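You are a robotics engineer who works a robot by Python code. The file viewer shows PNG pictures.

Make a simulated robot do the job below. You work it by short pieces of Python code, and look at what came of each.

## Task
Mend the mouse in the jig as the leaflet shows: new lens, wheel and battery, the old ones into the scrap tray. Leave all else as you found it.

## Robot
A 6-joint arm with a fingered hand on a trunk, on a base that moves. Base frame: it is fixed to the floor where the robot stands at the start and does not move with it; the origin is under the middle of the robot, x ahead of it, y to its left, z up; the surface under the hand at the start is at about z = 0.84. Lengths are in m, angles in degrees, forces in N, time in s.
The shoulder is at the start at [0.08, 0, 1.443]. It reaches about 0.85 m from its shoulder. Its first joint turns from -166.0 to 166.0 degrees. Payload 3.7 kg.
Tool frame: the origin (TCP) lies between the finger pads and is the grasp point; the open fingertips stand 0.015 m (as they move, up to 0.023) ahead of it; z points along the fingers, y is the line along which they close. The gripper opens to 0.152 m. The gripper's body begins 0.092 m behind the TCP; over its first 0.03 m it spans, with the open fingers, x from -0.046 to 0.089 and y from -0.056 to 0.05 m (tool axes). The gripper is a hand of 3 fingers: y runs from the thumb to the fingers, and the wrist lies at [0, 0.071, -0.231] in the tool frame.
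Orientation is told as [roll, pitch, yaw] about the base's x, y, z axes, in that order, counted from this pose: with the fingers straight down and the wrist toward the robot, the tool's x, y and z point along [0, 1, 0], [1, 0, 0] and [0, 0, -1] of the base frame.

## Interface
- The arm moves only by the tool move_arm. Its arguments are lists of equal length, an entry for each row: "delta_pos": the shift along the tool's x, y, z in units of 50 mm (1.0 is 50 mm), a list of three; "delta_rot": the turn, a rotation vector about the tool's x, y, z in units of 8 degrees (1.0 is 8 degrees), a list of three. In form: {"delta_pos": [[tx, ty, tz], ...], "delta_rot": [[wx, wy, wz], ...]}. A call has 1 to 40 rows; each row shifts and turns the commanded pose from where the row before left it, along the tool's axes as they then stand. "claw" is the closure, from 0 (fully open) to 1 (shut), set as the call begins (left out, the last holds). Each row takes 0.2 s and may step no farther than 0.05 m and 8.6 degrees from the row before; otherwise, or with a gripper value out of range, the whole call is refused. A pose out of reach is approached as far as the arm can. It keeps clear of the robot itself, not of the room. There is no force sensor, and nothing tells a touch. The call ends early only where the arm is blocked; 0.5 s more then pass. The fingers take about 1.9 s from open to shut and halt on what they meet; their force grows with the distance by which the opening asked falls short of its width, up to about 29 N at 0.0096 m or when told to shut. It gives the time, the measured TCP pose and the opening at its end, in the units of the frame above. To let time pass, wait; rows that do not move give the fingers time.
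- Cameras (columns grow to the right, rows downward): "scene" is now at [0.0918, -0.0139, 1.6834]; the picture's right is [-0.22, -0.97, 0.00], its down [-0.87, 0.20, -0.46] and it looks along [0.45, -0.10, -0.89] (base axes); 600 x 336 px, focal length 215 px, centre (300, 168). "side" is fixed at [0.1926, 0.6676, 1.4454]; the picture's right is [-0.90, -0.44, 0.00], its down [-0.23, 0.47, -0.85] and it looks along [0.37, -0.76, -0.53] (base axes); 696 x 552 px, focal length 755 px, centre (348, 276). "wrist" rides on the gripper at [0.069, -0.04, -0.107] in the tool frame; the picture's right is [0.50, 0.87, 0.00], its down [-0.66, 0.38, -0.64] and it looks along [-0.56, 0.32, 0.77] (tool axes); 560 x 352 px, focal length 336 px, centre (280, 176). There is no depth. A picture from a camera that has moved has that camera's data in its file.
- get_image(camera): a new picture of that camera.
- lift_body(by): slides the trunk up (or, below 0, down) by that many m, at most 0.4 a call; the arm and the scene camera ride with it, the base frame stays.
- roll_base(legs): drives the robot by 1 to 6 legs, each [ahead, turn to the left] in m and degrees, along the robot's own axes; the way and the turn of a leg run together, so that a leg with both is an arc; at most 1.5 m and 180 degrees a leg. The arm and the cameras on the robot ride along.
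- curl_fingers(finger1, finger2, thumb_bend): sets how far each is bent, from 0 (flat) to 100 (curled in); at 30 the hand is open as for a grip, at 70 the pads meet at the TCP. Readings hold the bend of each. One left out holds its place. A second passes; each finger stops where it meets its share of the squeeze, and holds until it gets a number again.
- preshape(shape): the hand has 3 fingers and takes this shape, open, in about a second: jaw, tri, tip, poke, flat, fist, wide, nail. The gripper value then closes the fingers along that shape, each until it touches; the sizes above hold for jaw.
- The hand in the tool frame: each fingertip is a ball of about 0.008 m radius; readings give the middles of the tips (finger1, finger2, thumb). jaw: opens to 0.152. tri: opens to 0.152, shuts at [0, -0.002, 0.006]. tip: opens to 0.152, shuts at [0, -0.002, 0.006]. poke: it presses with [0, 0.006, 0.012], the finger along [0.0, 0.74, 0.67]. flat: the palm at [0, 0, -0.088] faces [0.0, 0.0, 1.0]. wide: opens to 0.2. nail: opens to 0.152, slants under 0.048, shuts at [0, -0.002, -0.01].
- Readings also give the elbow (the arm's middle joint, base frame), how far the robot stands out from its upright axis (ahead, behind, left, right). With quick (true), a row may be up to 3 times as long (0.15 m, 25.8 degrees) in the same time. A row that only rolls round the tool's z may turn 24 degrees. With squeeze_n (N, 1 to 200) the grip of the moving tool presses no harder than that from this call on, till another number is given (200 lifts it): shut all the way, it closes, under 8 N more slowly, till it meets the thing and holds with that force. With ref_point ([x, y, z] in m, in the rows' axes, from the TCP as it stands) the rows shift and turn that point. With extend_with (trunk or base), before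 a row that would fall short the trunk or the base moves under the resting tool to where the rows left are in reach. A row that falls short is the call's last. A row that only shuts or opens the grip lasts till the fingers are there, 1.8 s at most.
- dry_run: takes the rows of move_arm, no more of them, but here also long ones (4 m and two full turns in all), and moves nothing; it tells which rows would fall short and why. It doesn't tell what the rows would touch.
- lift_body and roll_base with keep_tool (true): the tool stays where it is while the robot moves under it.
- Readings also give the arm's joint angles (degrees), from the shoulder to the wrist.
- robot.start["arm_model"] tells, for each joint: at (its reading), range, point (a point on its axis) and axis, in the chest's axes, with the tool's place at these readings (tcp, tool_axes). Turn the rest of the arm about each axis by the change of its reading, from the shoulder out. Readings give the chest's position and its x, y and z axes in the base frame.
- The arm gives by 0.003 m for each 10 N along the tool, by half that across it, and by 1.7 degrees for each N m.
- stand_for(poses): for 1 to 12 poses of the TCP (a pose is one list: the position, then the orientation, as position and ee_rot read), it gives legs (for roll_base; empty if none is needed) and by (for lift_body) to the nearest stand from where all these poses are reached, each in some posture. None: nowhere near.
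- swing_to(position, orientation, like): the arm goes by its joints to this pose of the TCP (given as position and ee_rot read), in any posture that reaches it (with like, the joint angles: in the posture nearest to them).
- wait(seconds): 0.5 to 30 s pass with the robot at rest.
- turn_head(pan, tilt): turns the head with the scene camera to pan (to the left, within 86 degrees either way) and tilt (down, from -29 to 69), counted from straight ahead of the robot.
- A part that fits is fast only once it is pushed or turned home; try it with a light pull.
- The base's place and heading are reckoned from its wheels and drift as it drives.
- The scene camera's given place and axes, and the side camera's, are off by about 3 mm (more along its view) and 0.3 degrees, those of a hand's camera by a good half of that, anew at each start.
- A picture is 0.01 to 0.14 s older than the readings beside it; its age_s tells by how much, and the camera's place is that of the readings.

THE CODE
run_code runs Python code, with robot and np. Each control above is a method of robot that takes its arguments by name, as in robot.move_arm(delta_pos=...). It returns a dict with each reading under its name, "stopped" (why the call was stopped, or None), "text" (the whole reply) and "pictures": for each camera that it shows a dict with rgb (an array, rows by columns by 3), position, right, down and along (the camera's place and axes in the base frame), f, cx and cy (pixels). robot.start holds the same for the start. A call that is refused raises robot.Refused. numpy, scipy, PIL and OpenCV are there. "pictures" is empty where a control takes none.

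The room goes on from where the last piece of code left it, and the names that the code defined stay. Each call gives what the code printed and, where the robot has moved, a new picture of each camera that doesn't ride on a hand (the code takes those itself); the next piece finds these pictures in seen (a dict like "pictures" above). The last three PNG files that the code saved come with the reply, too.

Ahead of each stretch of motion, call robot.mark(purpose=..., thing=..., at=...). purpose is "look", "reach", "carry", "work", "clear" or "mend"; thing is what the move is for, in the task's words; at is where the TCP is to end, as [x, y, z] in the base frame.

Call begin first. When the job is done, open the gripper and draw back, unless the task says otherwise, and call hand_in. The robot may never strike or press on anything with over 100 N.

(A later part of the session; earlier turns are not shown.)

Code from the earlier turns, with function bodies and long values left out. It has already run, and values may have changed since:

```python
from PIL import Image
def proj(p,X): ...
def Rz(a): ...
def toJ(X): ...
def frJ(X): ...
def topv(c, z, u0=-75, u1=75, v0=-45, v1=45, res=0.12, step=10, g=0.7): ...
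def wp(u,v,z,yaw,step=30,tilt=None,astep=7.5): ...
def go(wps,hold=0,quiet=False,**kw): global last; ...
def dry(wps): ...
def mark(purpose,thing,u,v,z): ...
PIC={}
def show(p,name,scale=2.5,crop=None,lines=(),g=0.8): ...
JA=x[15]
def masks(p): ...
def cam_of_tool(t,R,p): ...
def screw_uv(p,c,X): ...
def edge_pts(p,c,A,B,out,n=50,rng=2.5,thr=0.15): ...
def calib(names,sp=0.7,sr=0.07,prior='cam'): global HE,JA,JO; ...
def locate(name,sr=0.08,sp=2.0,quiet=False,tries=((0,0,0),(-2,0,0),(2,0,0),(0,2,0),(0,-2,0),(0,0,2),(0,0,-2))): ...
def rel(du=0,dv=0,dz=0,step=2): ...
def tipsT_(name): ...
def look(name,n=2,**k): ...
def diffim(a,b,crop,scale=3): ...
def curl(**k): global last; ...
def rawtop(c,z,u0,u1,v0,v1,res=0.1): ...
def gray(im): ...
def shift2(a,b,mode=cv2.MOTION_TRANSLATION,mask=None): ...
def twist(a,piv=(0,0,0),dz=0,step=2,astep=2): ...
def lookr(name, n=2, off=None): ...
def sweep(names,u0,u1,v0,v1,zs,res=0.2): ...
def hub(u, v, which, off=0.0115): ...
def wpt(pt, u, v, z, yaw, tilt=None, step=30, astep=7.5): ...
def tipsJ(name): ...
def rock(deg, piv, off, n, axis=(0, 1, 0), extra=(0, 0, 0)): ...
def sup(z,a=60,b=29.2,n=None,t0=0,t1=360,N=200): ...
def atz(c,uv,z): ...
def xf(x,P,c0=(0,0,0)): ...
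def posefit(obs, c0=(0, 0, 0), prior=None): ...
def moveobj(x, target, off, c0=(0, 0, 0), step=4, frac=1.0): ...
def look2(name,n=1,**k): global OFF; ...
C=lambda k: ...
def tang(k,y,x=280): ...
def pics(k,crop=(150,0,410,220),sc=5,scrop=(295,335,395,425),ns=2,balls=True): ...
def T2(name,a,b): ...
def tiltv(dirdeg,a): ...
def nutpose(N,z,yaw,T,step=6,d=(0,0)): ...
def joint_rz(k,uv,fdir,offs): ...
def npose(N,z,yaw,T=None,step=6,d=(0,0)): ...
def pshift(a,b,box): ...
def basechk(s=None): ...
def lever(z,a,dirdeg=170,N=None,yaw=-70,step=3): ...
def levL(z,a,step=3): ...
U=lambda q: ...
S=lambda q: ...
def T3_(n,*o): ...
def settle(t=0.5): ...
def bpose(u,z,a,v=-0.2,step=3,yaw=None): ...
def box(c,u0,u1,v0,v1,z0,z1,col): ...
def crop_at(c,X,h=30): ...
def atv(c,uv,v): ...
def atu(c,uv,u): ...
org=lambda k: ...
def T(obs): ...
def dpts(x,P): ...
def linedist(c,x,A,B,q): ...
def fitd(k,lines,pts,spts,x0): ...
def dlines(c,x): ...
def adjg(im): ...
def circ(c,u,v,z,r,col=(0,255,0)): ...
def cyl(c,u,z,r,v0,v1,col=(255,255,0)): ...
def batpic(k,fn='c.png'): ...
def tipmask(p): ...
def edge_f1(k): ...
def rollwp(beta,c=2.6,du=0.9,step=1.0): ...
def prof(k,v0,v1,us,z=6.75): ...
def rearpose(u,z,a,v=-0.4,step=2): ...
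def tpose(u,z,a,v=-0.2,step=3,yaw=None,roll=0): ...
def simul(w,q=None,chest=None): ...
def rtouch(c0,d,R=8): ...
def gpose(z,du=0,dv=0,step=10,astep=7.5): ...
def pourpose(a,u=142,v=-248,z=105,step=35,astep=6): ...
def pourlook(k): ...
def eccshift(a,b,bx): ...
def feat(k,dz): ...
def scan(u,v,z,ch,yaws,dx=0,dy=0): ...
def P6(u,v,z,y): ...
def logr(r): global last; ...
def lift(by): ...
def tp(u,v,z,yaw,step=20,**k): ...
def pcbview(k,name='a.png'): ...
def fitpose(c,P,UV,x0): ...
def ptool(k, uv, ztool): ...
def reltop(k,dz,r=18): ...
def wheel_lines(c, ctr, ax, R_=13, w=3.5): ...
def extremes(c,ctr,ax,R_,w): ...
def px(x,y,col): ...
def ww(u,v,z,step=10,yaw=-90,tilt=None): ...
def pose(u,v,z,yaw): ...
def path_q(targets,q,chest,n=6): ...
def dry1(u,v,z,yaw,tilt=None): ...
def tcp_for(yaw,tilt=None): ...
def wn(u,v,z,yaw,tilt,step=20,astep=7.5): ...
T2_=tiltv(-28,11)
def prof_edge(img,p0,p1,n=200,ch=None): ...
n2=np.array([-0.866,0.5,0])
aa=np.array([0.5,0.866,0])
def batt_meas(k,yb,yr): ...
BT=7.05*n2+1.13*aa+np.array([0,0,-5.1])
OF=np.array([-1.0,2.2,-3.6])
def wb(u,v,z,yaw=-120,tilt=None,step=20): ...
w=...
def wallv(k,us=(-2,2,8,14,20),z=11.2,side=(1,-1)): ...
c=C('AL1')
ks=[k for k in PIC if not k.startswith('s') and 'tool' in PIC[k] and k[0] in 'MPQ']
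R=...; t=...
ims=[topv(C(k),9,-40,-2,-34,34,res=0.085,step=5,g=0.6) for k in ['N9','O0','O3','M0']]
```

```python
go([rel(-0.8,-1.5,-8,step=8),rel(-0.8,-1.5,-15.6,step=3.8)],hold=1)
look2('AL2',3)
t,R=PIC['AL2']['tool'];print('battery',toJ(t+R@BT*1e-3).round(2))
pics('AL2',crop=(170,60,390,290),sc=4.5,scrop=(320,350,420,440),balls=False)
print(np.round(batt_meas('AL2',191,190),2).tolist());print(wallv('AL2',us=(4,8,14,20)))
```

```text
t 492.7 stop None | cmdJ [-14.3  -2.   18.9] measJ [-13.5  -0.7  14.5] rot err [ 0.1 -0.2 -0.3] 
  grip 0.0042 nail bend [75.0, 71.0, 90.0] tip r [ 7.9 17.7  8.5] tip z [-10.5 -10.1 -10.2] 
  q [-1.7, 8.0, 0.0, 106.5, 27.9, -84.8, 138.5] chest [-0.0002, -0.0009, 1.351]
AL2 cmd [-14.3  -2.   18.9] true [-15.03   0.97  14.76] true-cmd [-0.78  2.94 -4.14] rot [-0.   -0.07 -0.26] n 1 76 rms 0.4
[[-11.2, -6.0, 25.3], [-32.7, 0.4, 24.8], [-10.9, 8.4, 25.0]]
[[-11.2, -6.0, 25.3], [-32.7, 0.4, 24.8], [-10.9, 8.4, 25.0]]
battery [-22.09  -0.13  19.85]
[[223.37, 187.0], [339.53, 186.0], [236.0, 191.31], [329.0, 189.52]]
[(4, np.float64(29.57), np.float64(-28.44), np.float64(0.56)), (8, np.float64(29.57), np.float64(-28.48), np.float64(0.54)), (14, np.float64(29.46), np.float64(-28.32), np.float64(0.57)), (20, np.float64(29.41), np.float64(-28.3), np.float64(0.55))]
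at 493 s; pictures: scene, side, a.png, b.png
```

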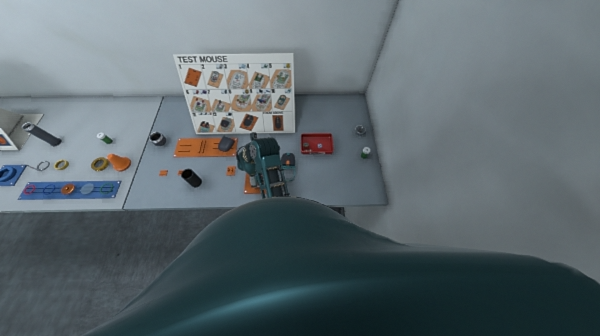

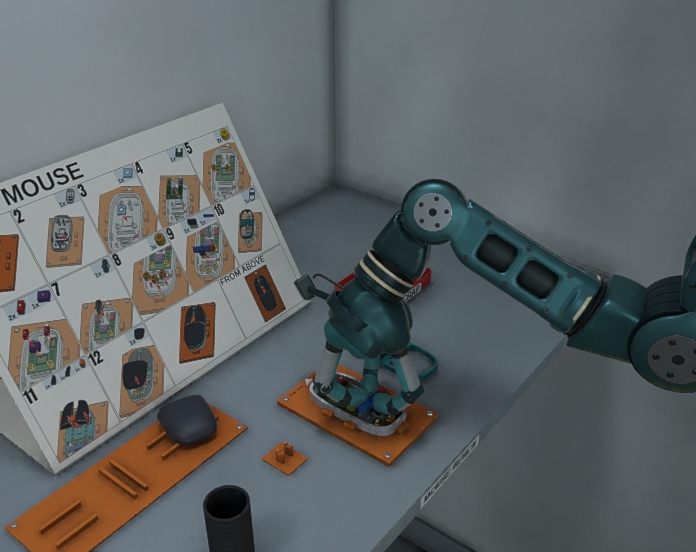

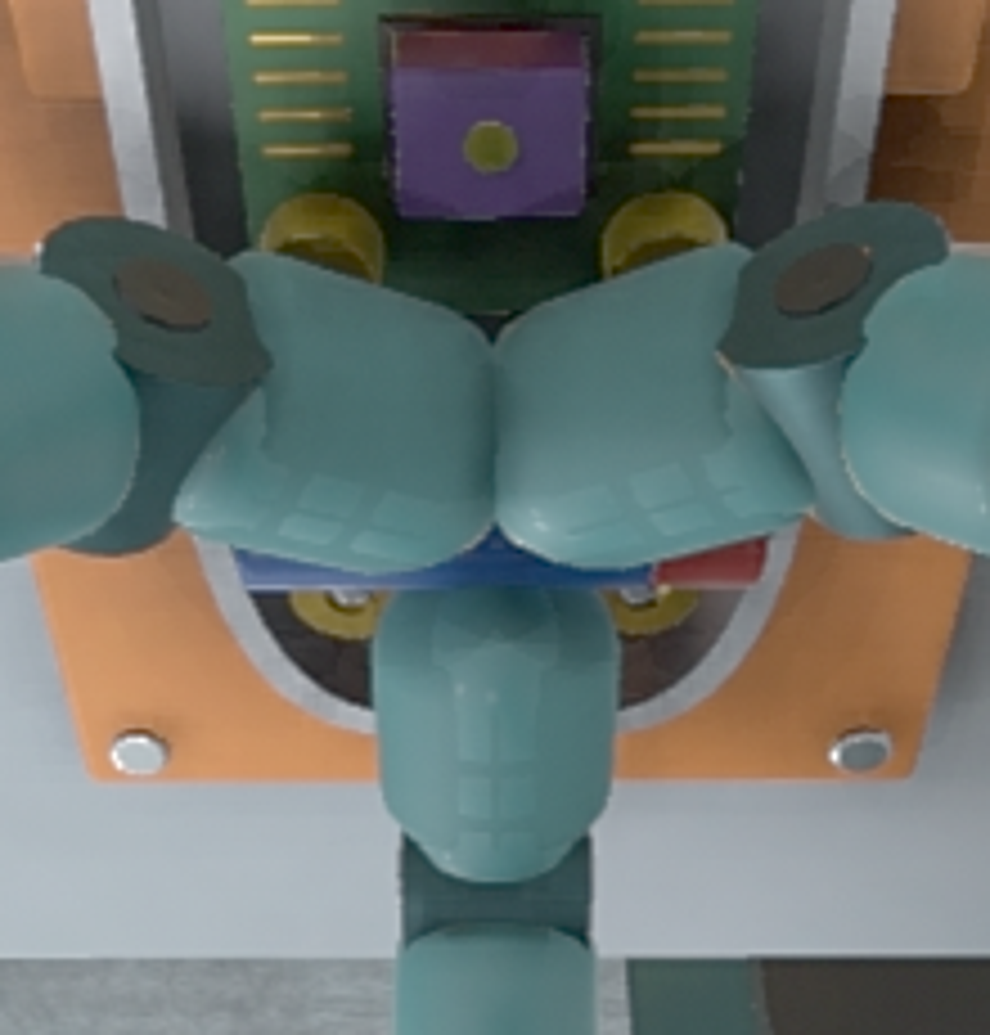

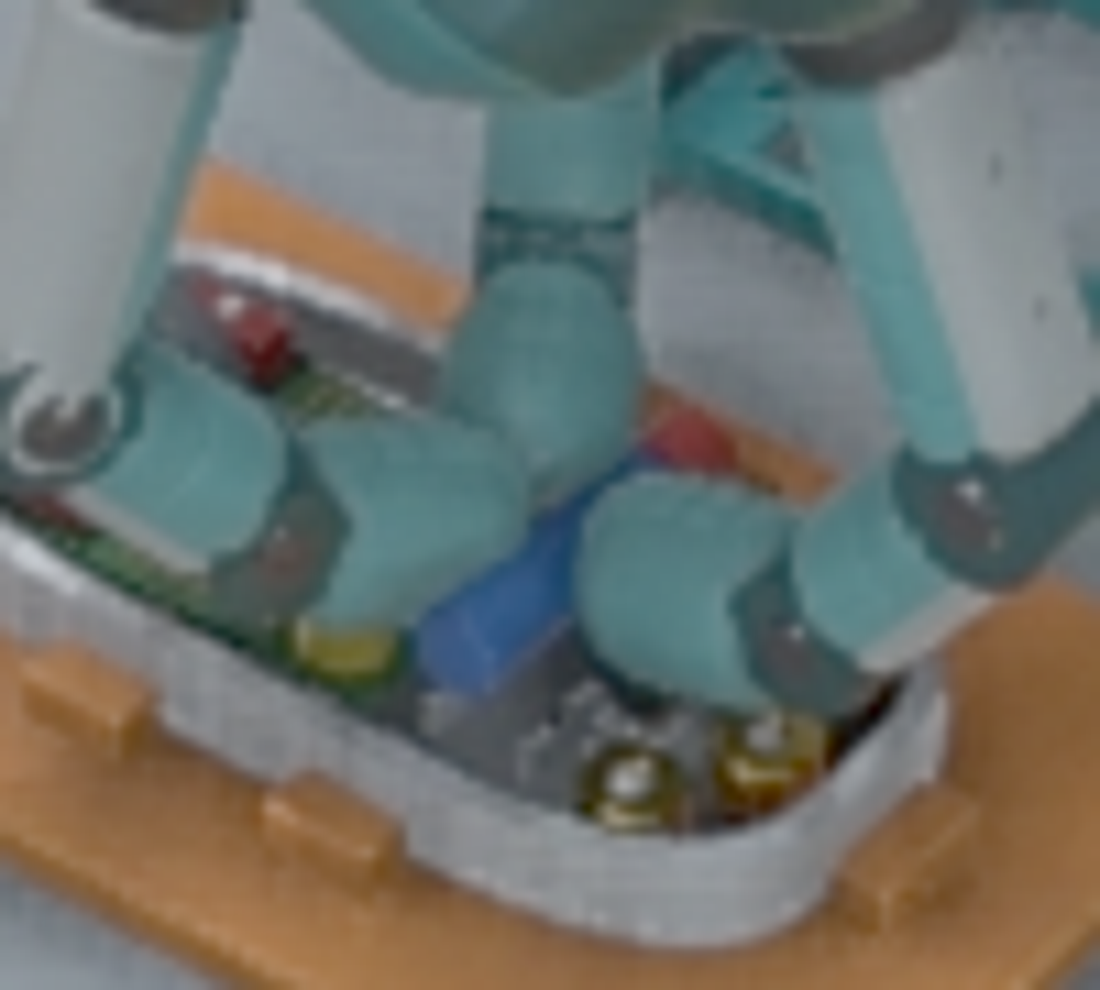

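```python
go([rel(0.4,0.9,-0.6,step=2)],hold=1)
look2('AL3',3)
t,R=PIC['AL3']['tool'];print('battery',toJ(t+R@BT*1e-3).round(2))
print(np.round(batt_meas('AL3',191,190),2).tolist());print(wallv('AL3',us=(4,8,14,20)))
show(PIC['AL3'],'a.png',4.5,(170,60,390,290),(),0.6)
```

```text
t 493.2 stop None | cmdJ [-13.9  -1.1  18.3] measJ [-12.9   0.1  15.1] rot err [ 0.2 -0.3 -0.3] 
  grip 0.0042 nail bend [75.0, 71.0, 90.0] tip r [ 7.9 17.7  8.5] tip z [-10.5 -10.1 -10.2] 
  q [-1.8, 8.2, 0.0, 106.2, 27.9, -84.6, 138.6] chest [-0.0001, -0.0009, 1.351]
AL3 cmd [-13.9  -1.1  18.3] true [-13.94   2.01  14.6 ] true-cmd [-0.09  3.08 -3.7 ] rot [ 0.03 -0.1  -0.29] n 0 76 rms 0.35
[[-10.2, -5.0, 25.1], [-31.7, 1.5, 24.7], [-9.8, 9.4, 24.8]]
[[-10.2, -5.0, 25.1], [-31.7, 1.5, 24.7], [-9.8, 9.4, 24.8]]
battery [-21.01   0.91  19.69]
[[223.57, 187.0], [340.25, 186.0], [236.0, 191.34], [329.0, 189.59]]
[(4, np.float64(29.42), np.float64(-28.53), np.float64(0.45)), (8, np.float64(29.48), np.float64(-28.41), np.float64(0.54)), (14, np.float64(29.46), np.float64(-28.34), np.float64(0.56)), (20, np.float64(29.41), np.float64(-28.28), np.float64(0.56))]
at 493 s; pictures: scene, side, a.png
```

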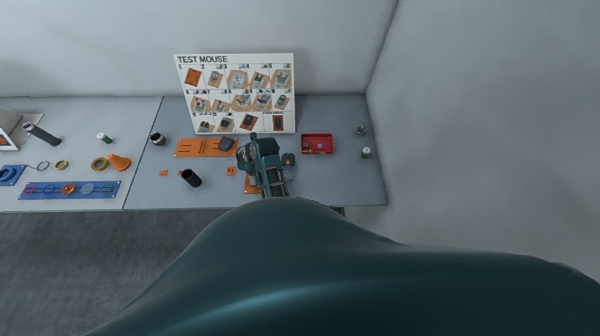

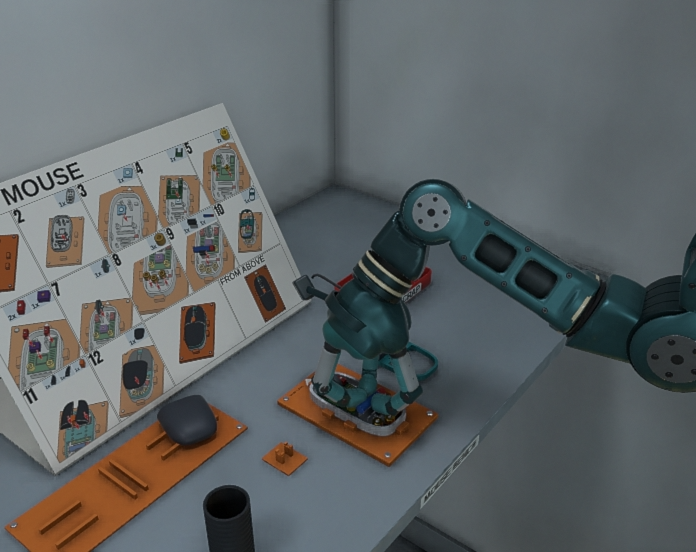

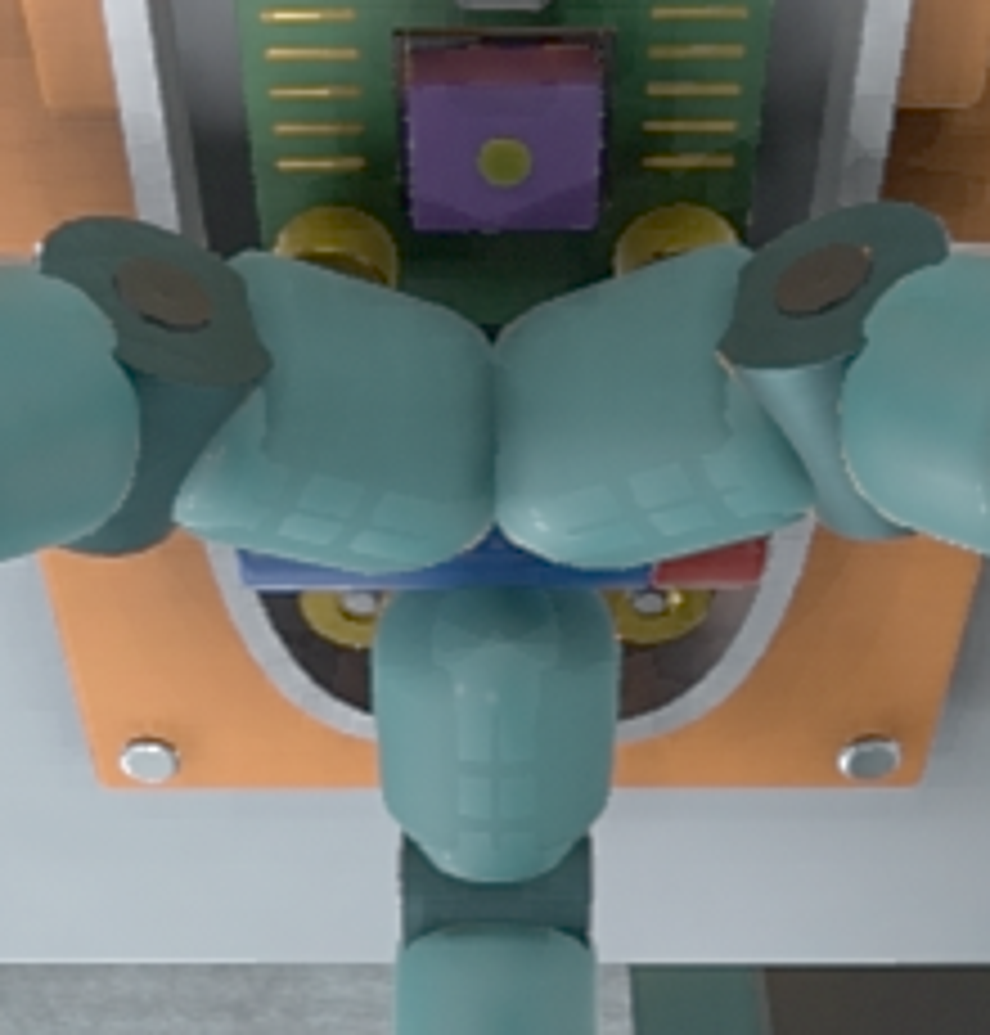

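```python
go([],hold=1,claw=0.83)
look2('AL4',3)
pics('AL4',crop=(170,60,390,290),sc=4.5,scrop=(320,350,420,440),balls=False)
Image.fromarray(topv(C('AL4'),9,-45,5,-34,34,res=0.075,step=5,g=0.6)).save('c.png')
```

```text
t 494.2 stop None | cmdJ [-13.9  -1.1  18.3] measJ [-12.9   0.   15.2] rot err [ 0.2 -0.3 -0.3] 
  grip 0.0257 nail bend [69.0, 69.0, 55.0] tip r [20.8 20.8 21.9] tip z [-10.1 -10.2  -9.5] 
  q [-1.8, 8.2, 0.0, 106.2, 27.9, -84.6, 138.6] chest [-0.0002, -0.0009, 1.351]
AL4 cmd [-13.9  -1.1  18.3] true [-14.03   1.94  14.66] true-cmd [-0.18  3.01 -3.64] rot [ 0.03 -0.09 -0.32] n 1 77 rms 0.49
[[-4.4, -16.4, 24.8], [-34.8, 0.5, 24.8], [-3.2, 20.9, 24.2]]
[[-4.4, -16.4, 24.8], [-34.8, 0.5, 24.8], [-3.2, 20.9, 24.2]]
at 494 s; pictures: scene, side, a.png, b.png, c.png
```

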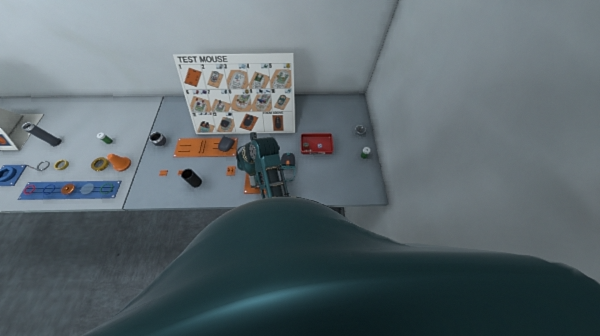

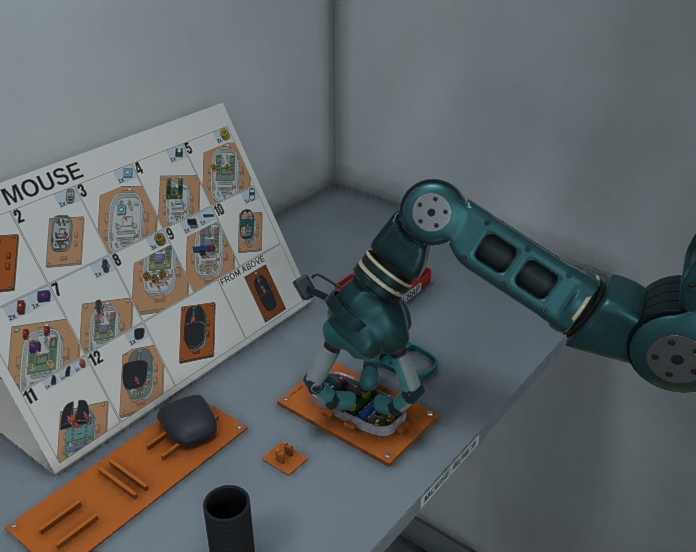

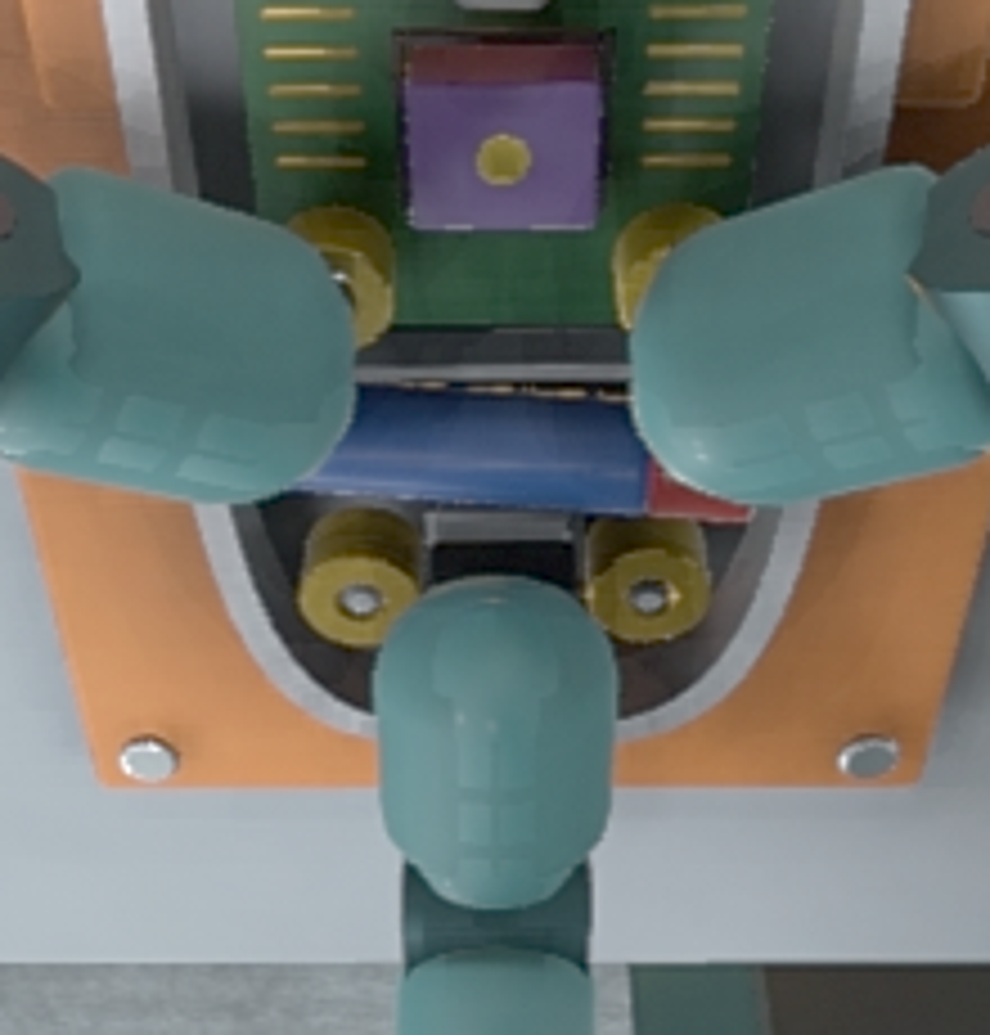

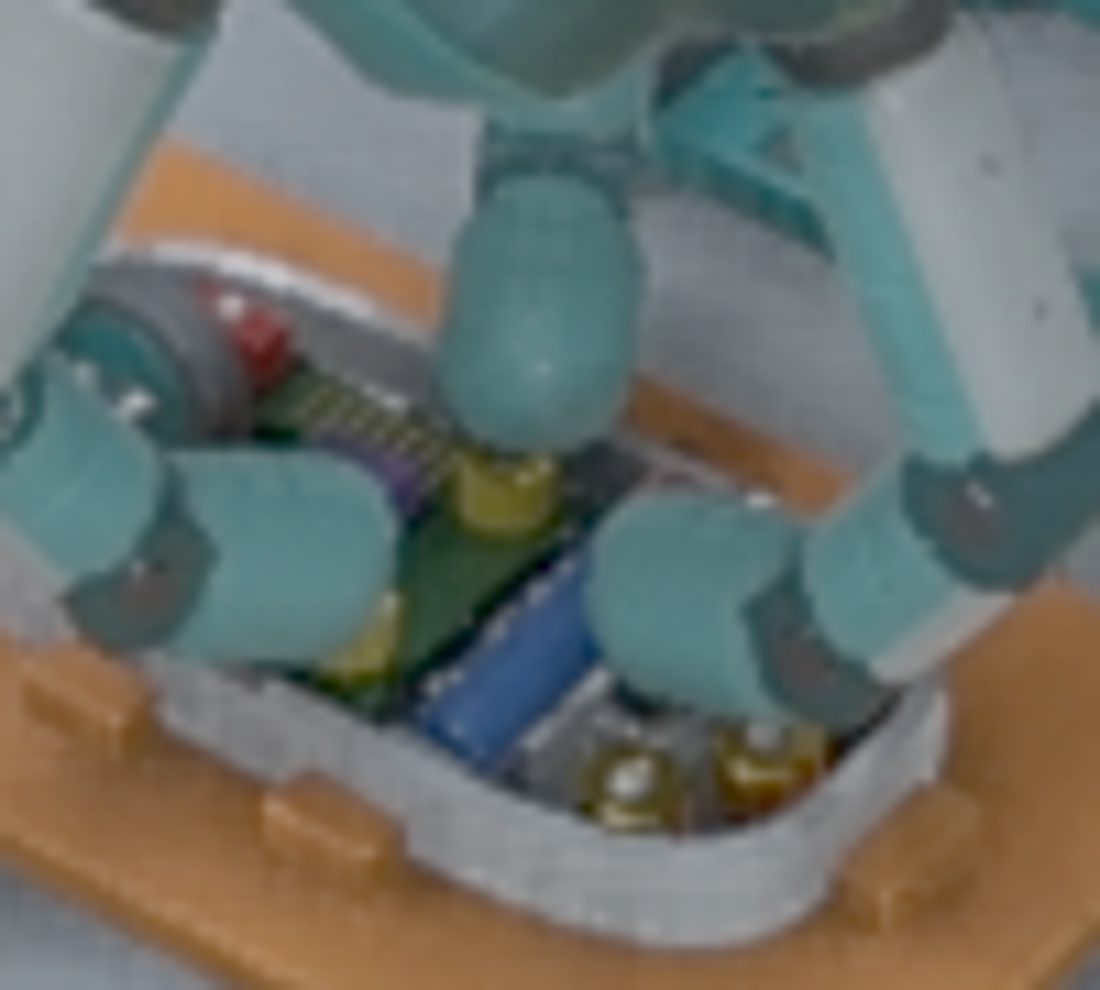

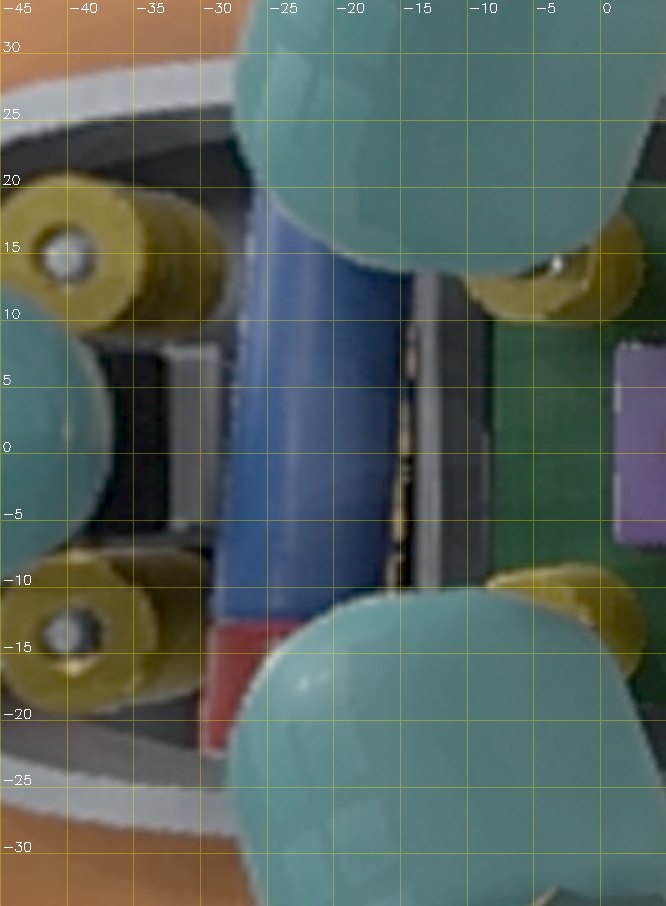

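```python
mark('work','new battery',-31.5,1.5,10.5)
go([rel(-2,0,7,step=8),rel(-17.4,-1.0,11,step=9)],hold=1)
look2('AL5',4)
pics('AL5',crop=(170,60,390,230),sc=5,scrop=(320,350,420,440),balls=False)
Image.fromarray(topv(C('AL5'),9,-45,5,-34,34,res=0.075,step=5,g=0.6)).save('c.png')
```

```text
t 495.2 stop None | cmdJ [-31.3  -2.1  29.3] measJ [-31.2   1.   26.2] rot err [ 0.2 -0.3 -0.3] 
  grip 0.0259 nail bend [69.0, 69.0, 55.0] tip r [20.8 20.8 21.9] tip z [-10.1 -10.2  -9.5] 
  q [-2.4, 5.9, 0.0, 111.5, 27.5, -87.0, 140.4] chest [-0.0005, -0.0009, 1.351]
AL5 cmd [-31.3  -2.1  29.3] true [-31.88   0.94  25.06] true-cmd [-0.63  3.01 -4.24] rot [-0.02 -0.04 -0.21] n 2 64 rms 0.62
[[-22.2, -17.4, 35.2], [-52.6, -0.5, 35.2], [-21.0, 20.0, 34.6]]
[[-22.2, -17.4, 35.2], [-52.6, -0.5, 35.2], [-21.0, 20.0, 34.6]]
at 495 s; pictures: scene, side, a.png, b.png, c.png
```

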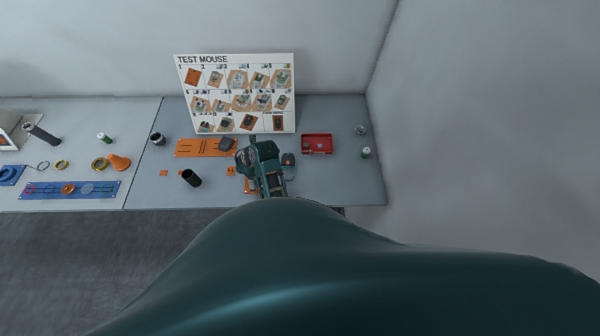

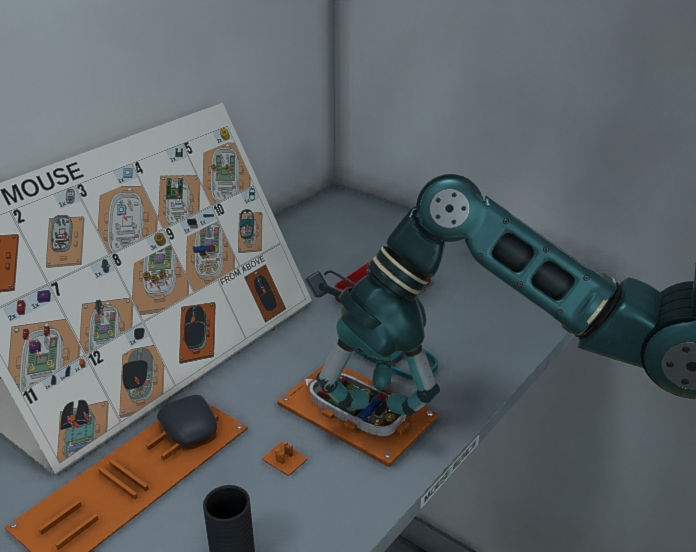

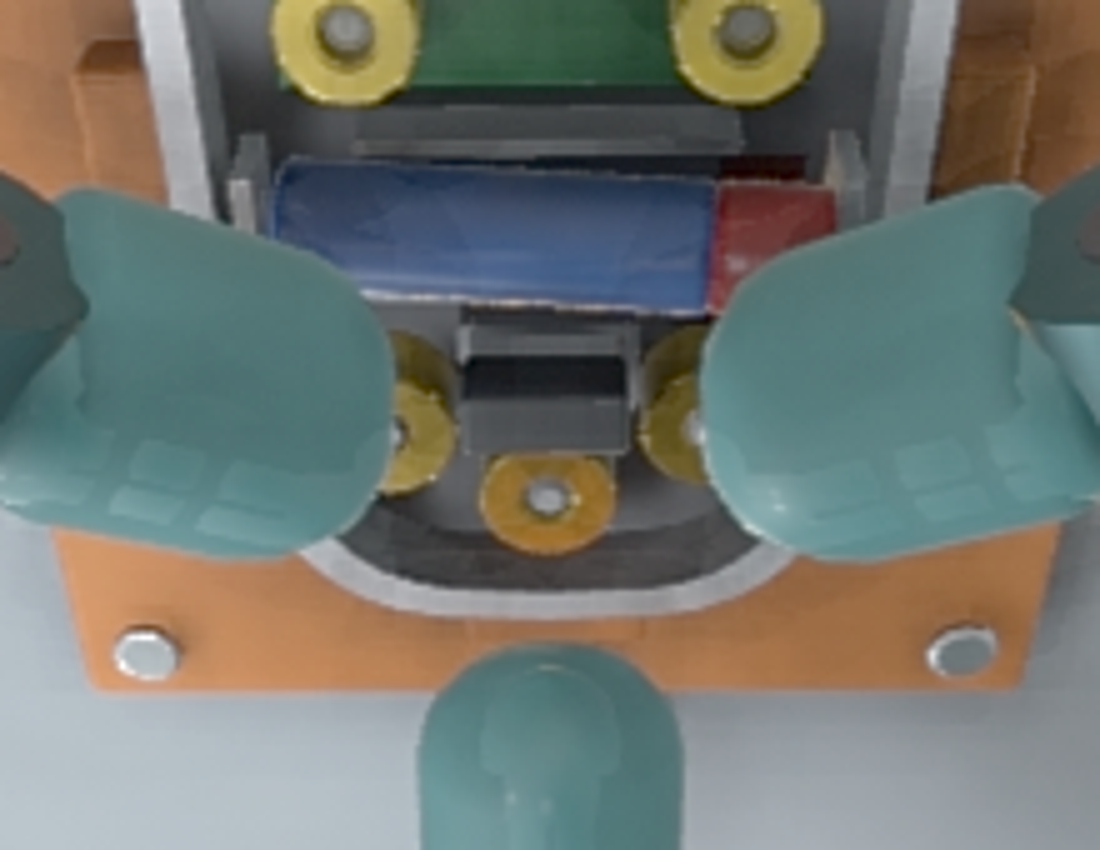

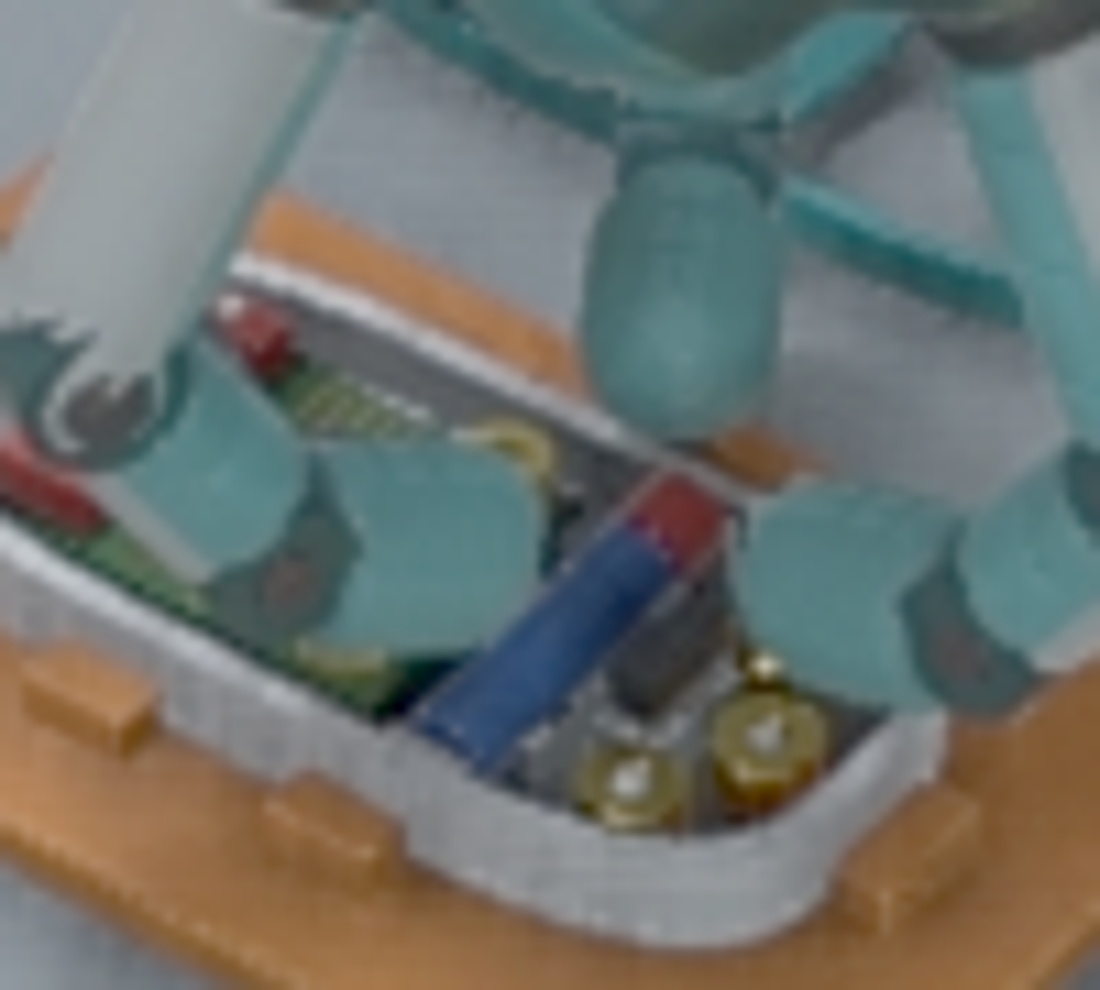

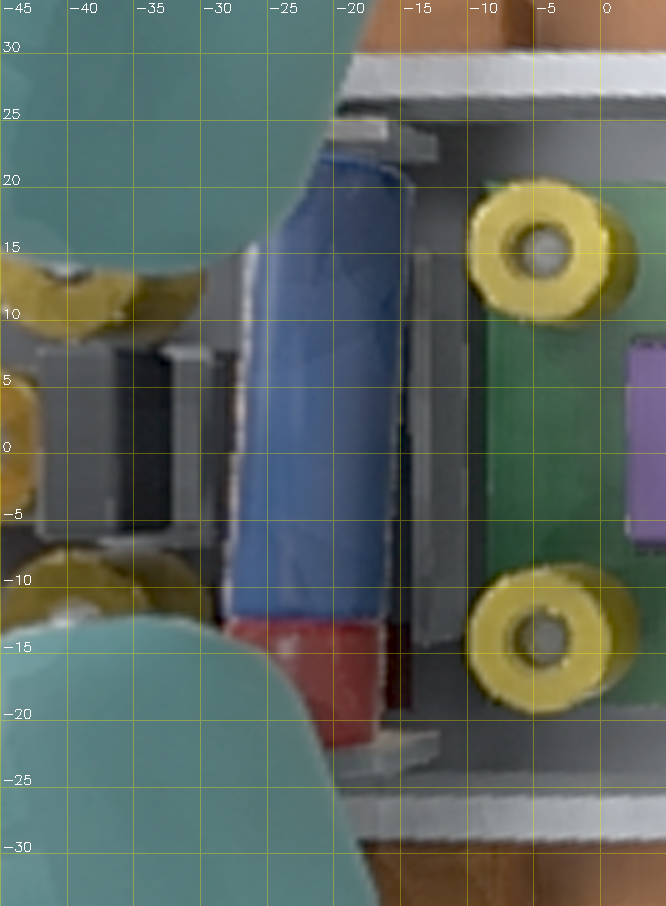

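```python
go([wp(-30.6,-3.3,22,-120,step=8),wp(-30.6,-3.3,18.6,-120,step=3.5),wp(-30.6,-0.9,17.2,-120,step=0.95)],hold=1)
look2('AL6',4)
pics('AL6',crop=(170,60,390,230),sc=5,scrop=(320,350,420,440),balls=False)
Image.fromarray(topv(C('AL6'),9,-45,5,-34,34,res=0.075,step=5,g=0.6)).save('c.png')
```

```text
t 496.5 stop None | cmdJ [-30.6  -0.9  17.2] measJ [-29.2   0.7  15. ] rot err [ 0.2 -0.3 -0.3] 
  grip 0.0259 nail bend [69.0, 69.0, 55.0] tip r [20.8 20.8 21.9] tip z [-10.1 -10.2  -9.5] 
  q [-2.5, 5.6, 0.0, 109.2, 27.5, -84.7, 139.3] chest [-0.0002, -0.0009, 1.351]
AL6 cmd [-30.6  -0.9  17.2] true [-30.37   1.99  13.02] true-cmd [ 0.23  2.89 -4.18] rot [ 0.01 -0.07 -0.25] n 2 70 rms 0.61
[[-20.7, -16.4, 23.1], [-51.1, 0.5, 23.2], [-19.5, 21.0, 22.5]]
[[-20.7, -16.4, 23.1], [-51.1, 0.5, 23.2], [-19.5, 21.0, 22.5]]
at 497 s; pictures: scene, side, a.png, b.png, c.png
```

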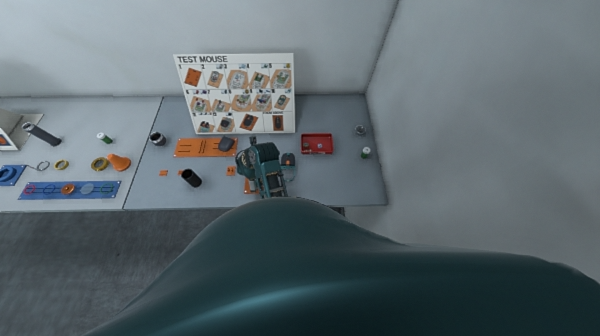

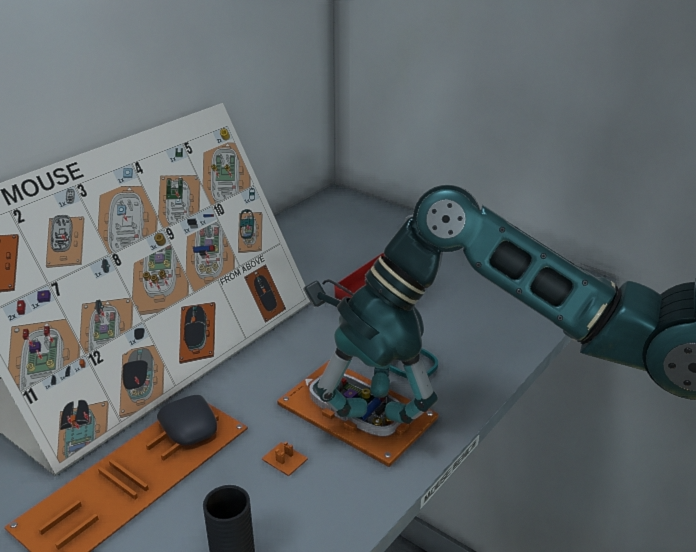

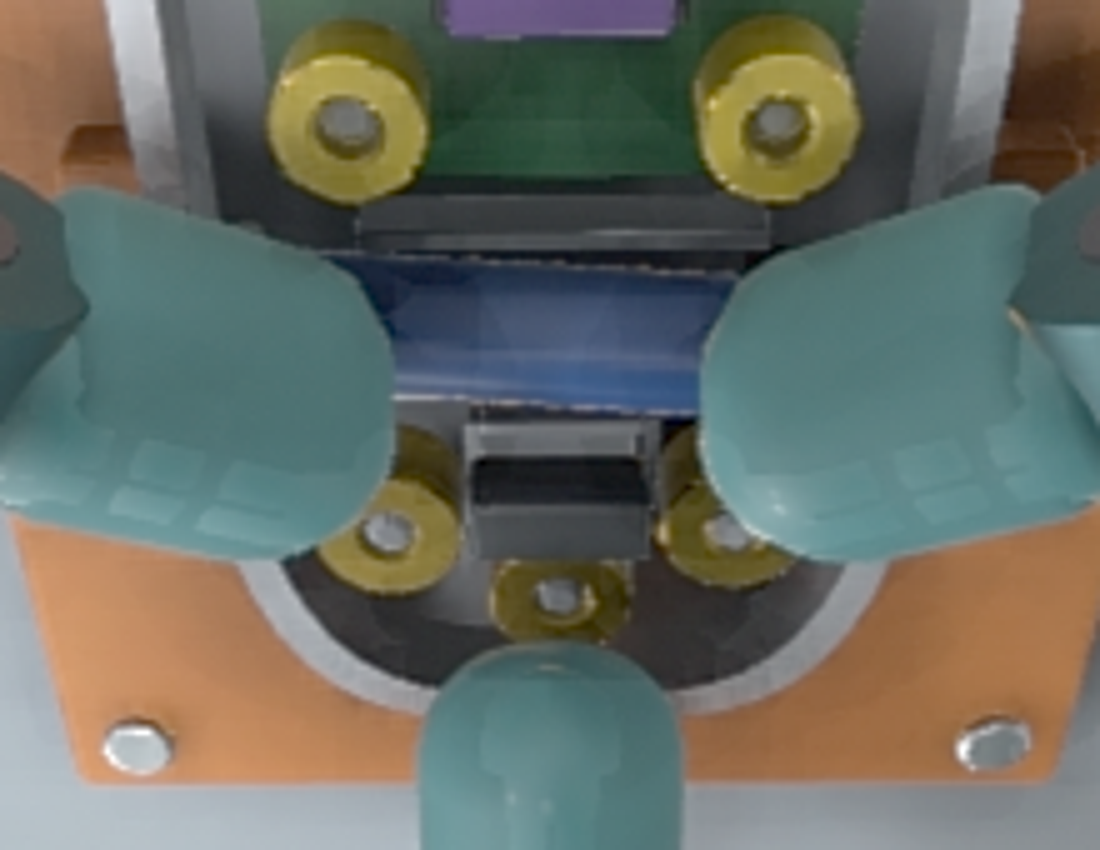

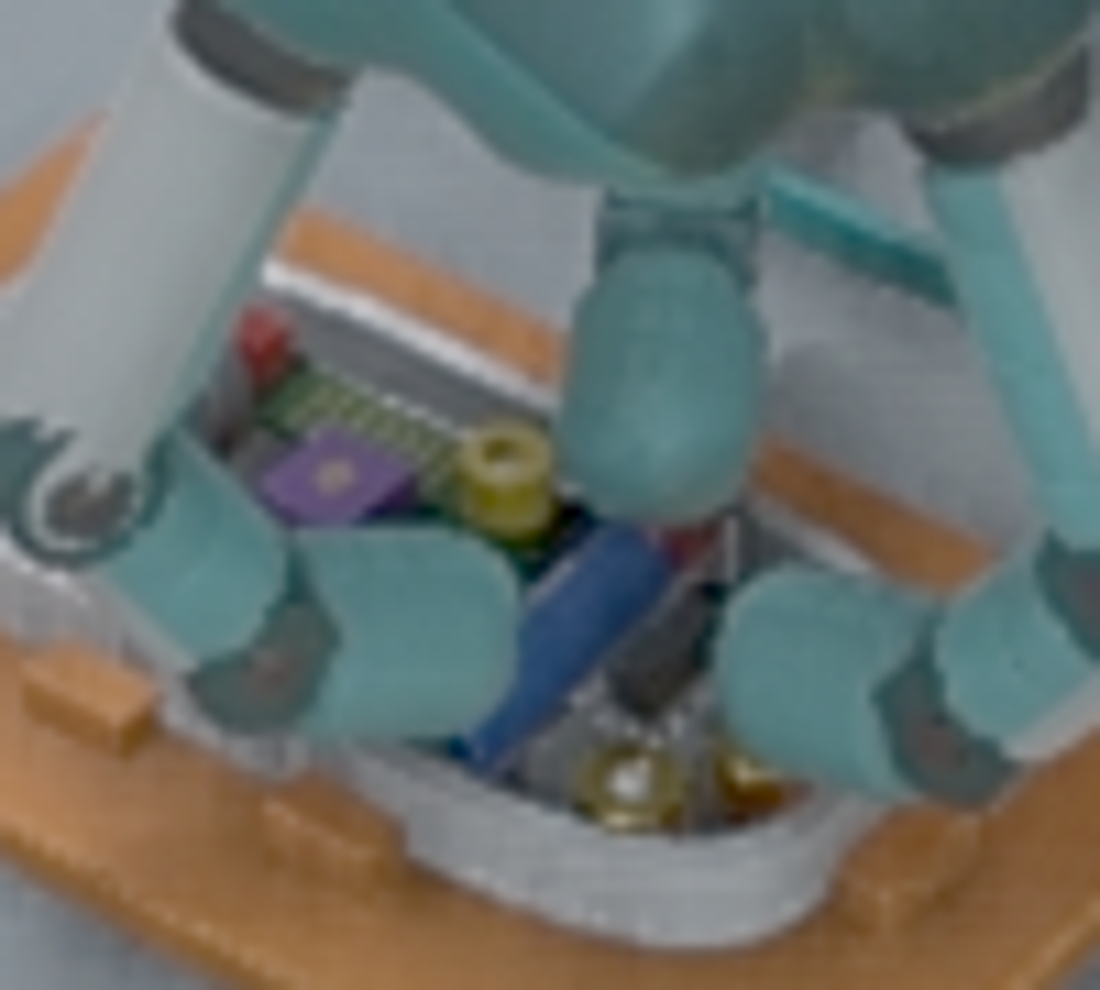

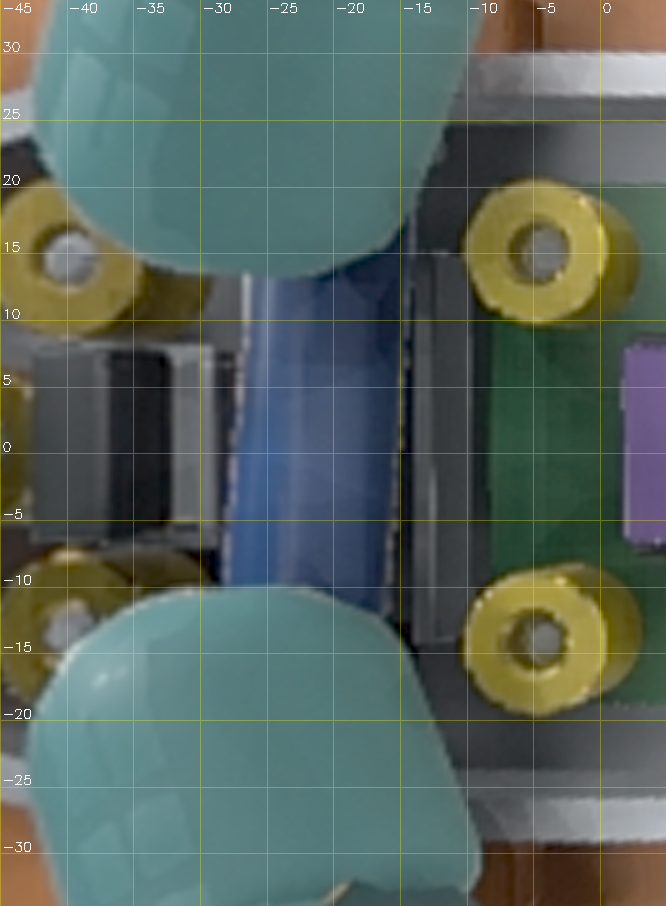

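```python
go([wp(-31.0,-0.9,16.0,-120,step=1.5),wp(-31.0,0.9,15.2,-120,step=1.0)],hold=1)
look2('AL7',4)
pics('AL7',crop=(170,60,390,230),sc=5,scrop=(320,350,420,440),balls=False)
Image.fromarray(topv(C('AL7'),9,-45,5,-34,34,res=0.075,step=5,g=0.6)).save('c.png')
```

```text
t 497.9 stop None | cmdJ [-31.    0.9  15.2] measJ [-30.2   3.4  10.9] rot err [ 0.2 -0.3 -0.3] 
  grip 0.0259 nail bend [69.0, 69.0, 55.0] tip r [21.  20.8 21.9] tip z [ -9.1 -10.2  -9.5] 
  q [-2.9, 5.5, 0.0, 108.9, 27.3, -84.2, 139.4] chest [-0.0001, -0.0009, 1.3509]
AL7 cmd [-31.    0.9  15.2] true [-30.86   4.09  10.98] true-cmd [ 0.14  3.19 -4.22] rot [ 0.04 -0.06 -0.24] n 2 70 rms 0.62
[[-21.1, -14.5, 20.1], [-51.6, 2.6, 21.2], [-20.0, 23.1, 20.5]]
[[-21.1, -14.5, 20.1], [-51.6, 2.6, 21.2], [-20.0, 23.1, 20.5]]
at 498 s; pictures: scene, side, a.png, b.png, c.png
```

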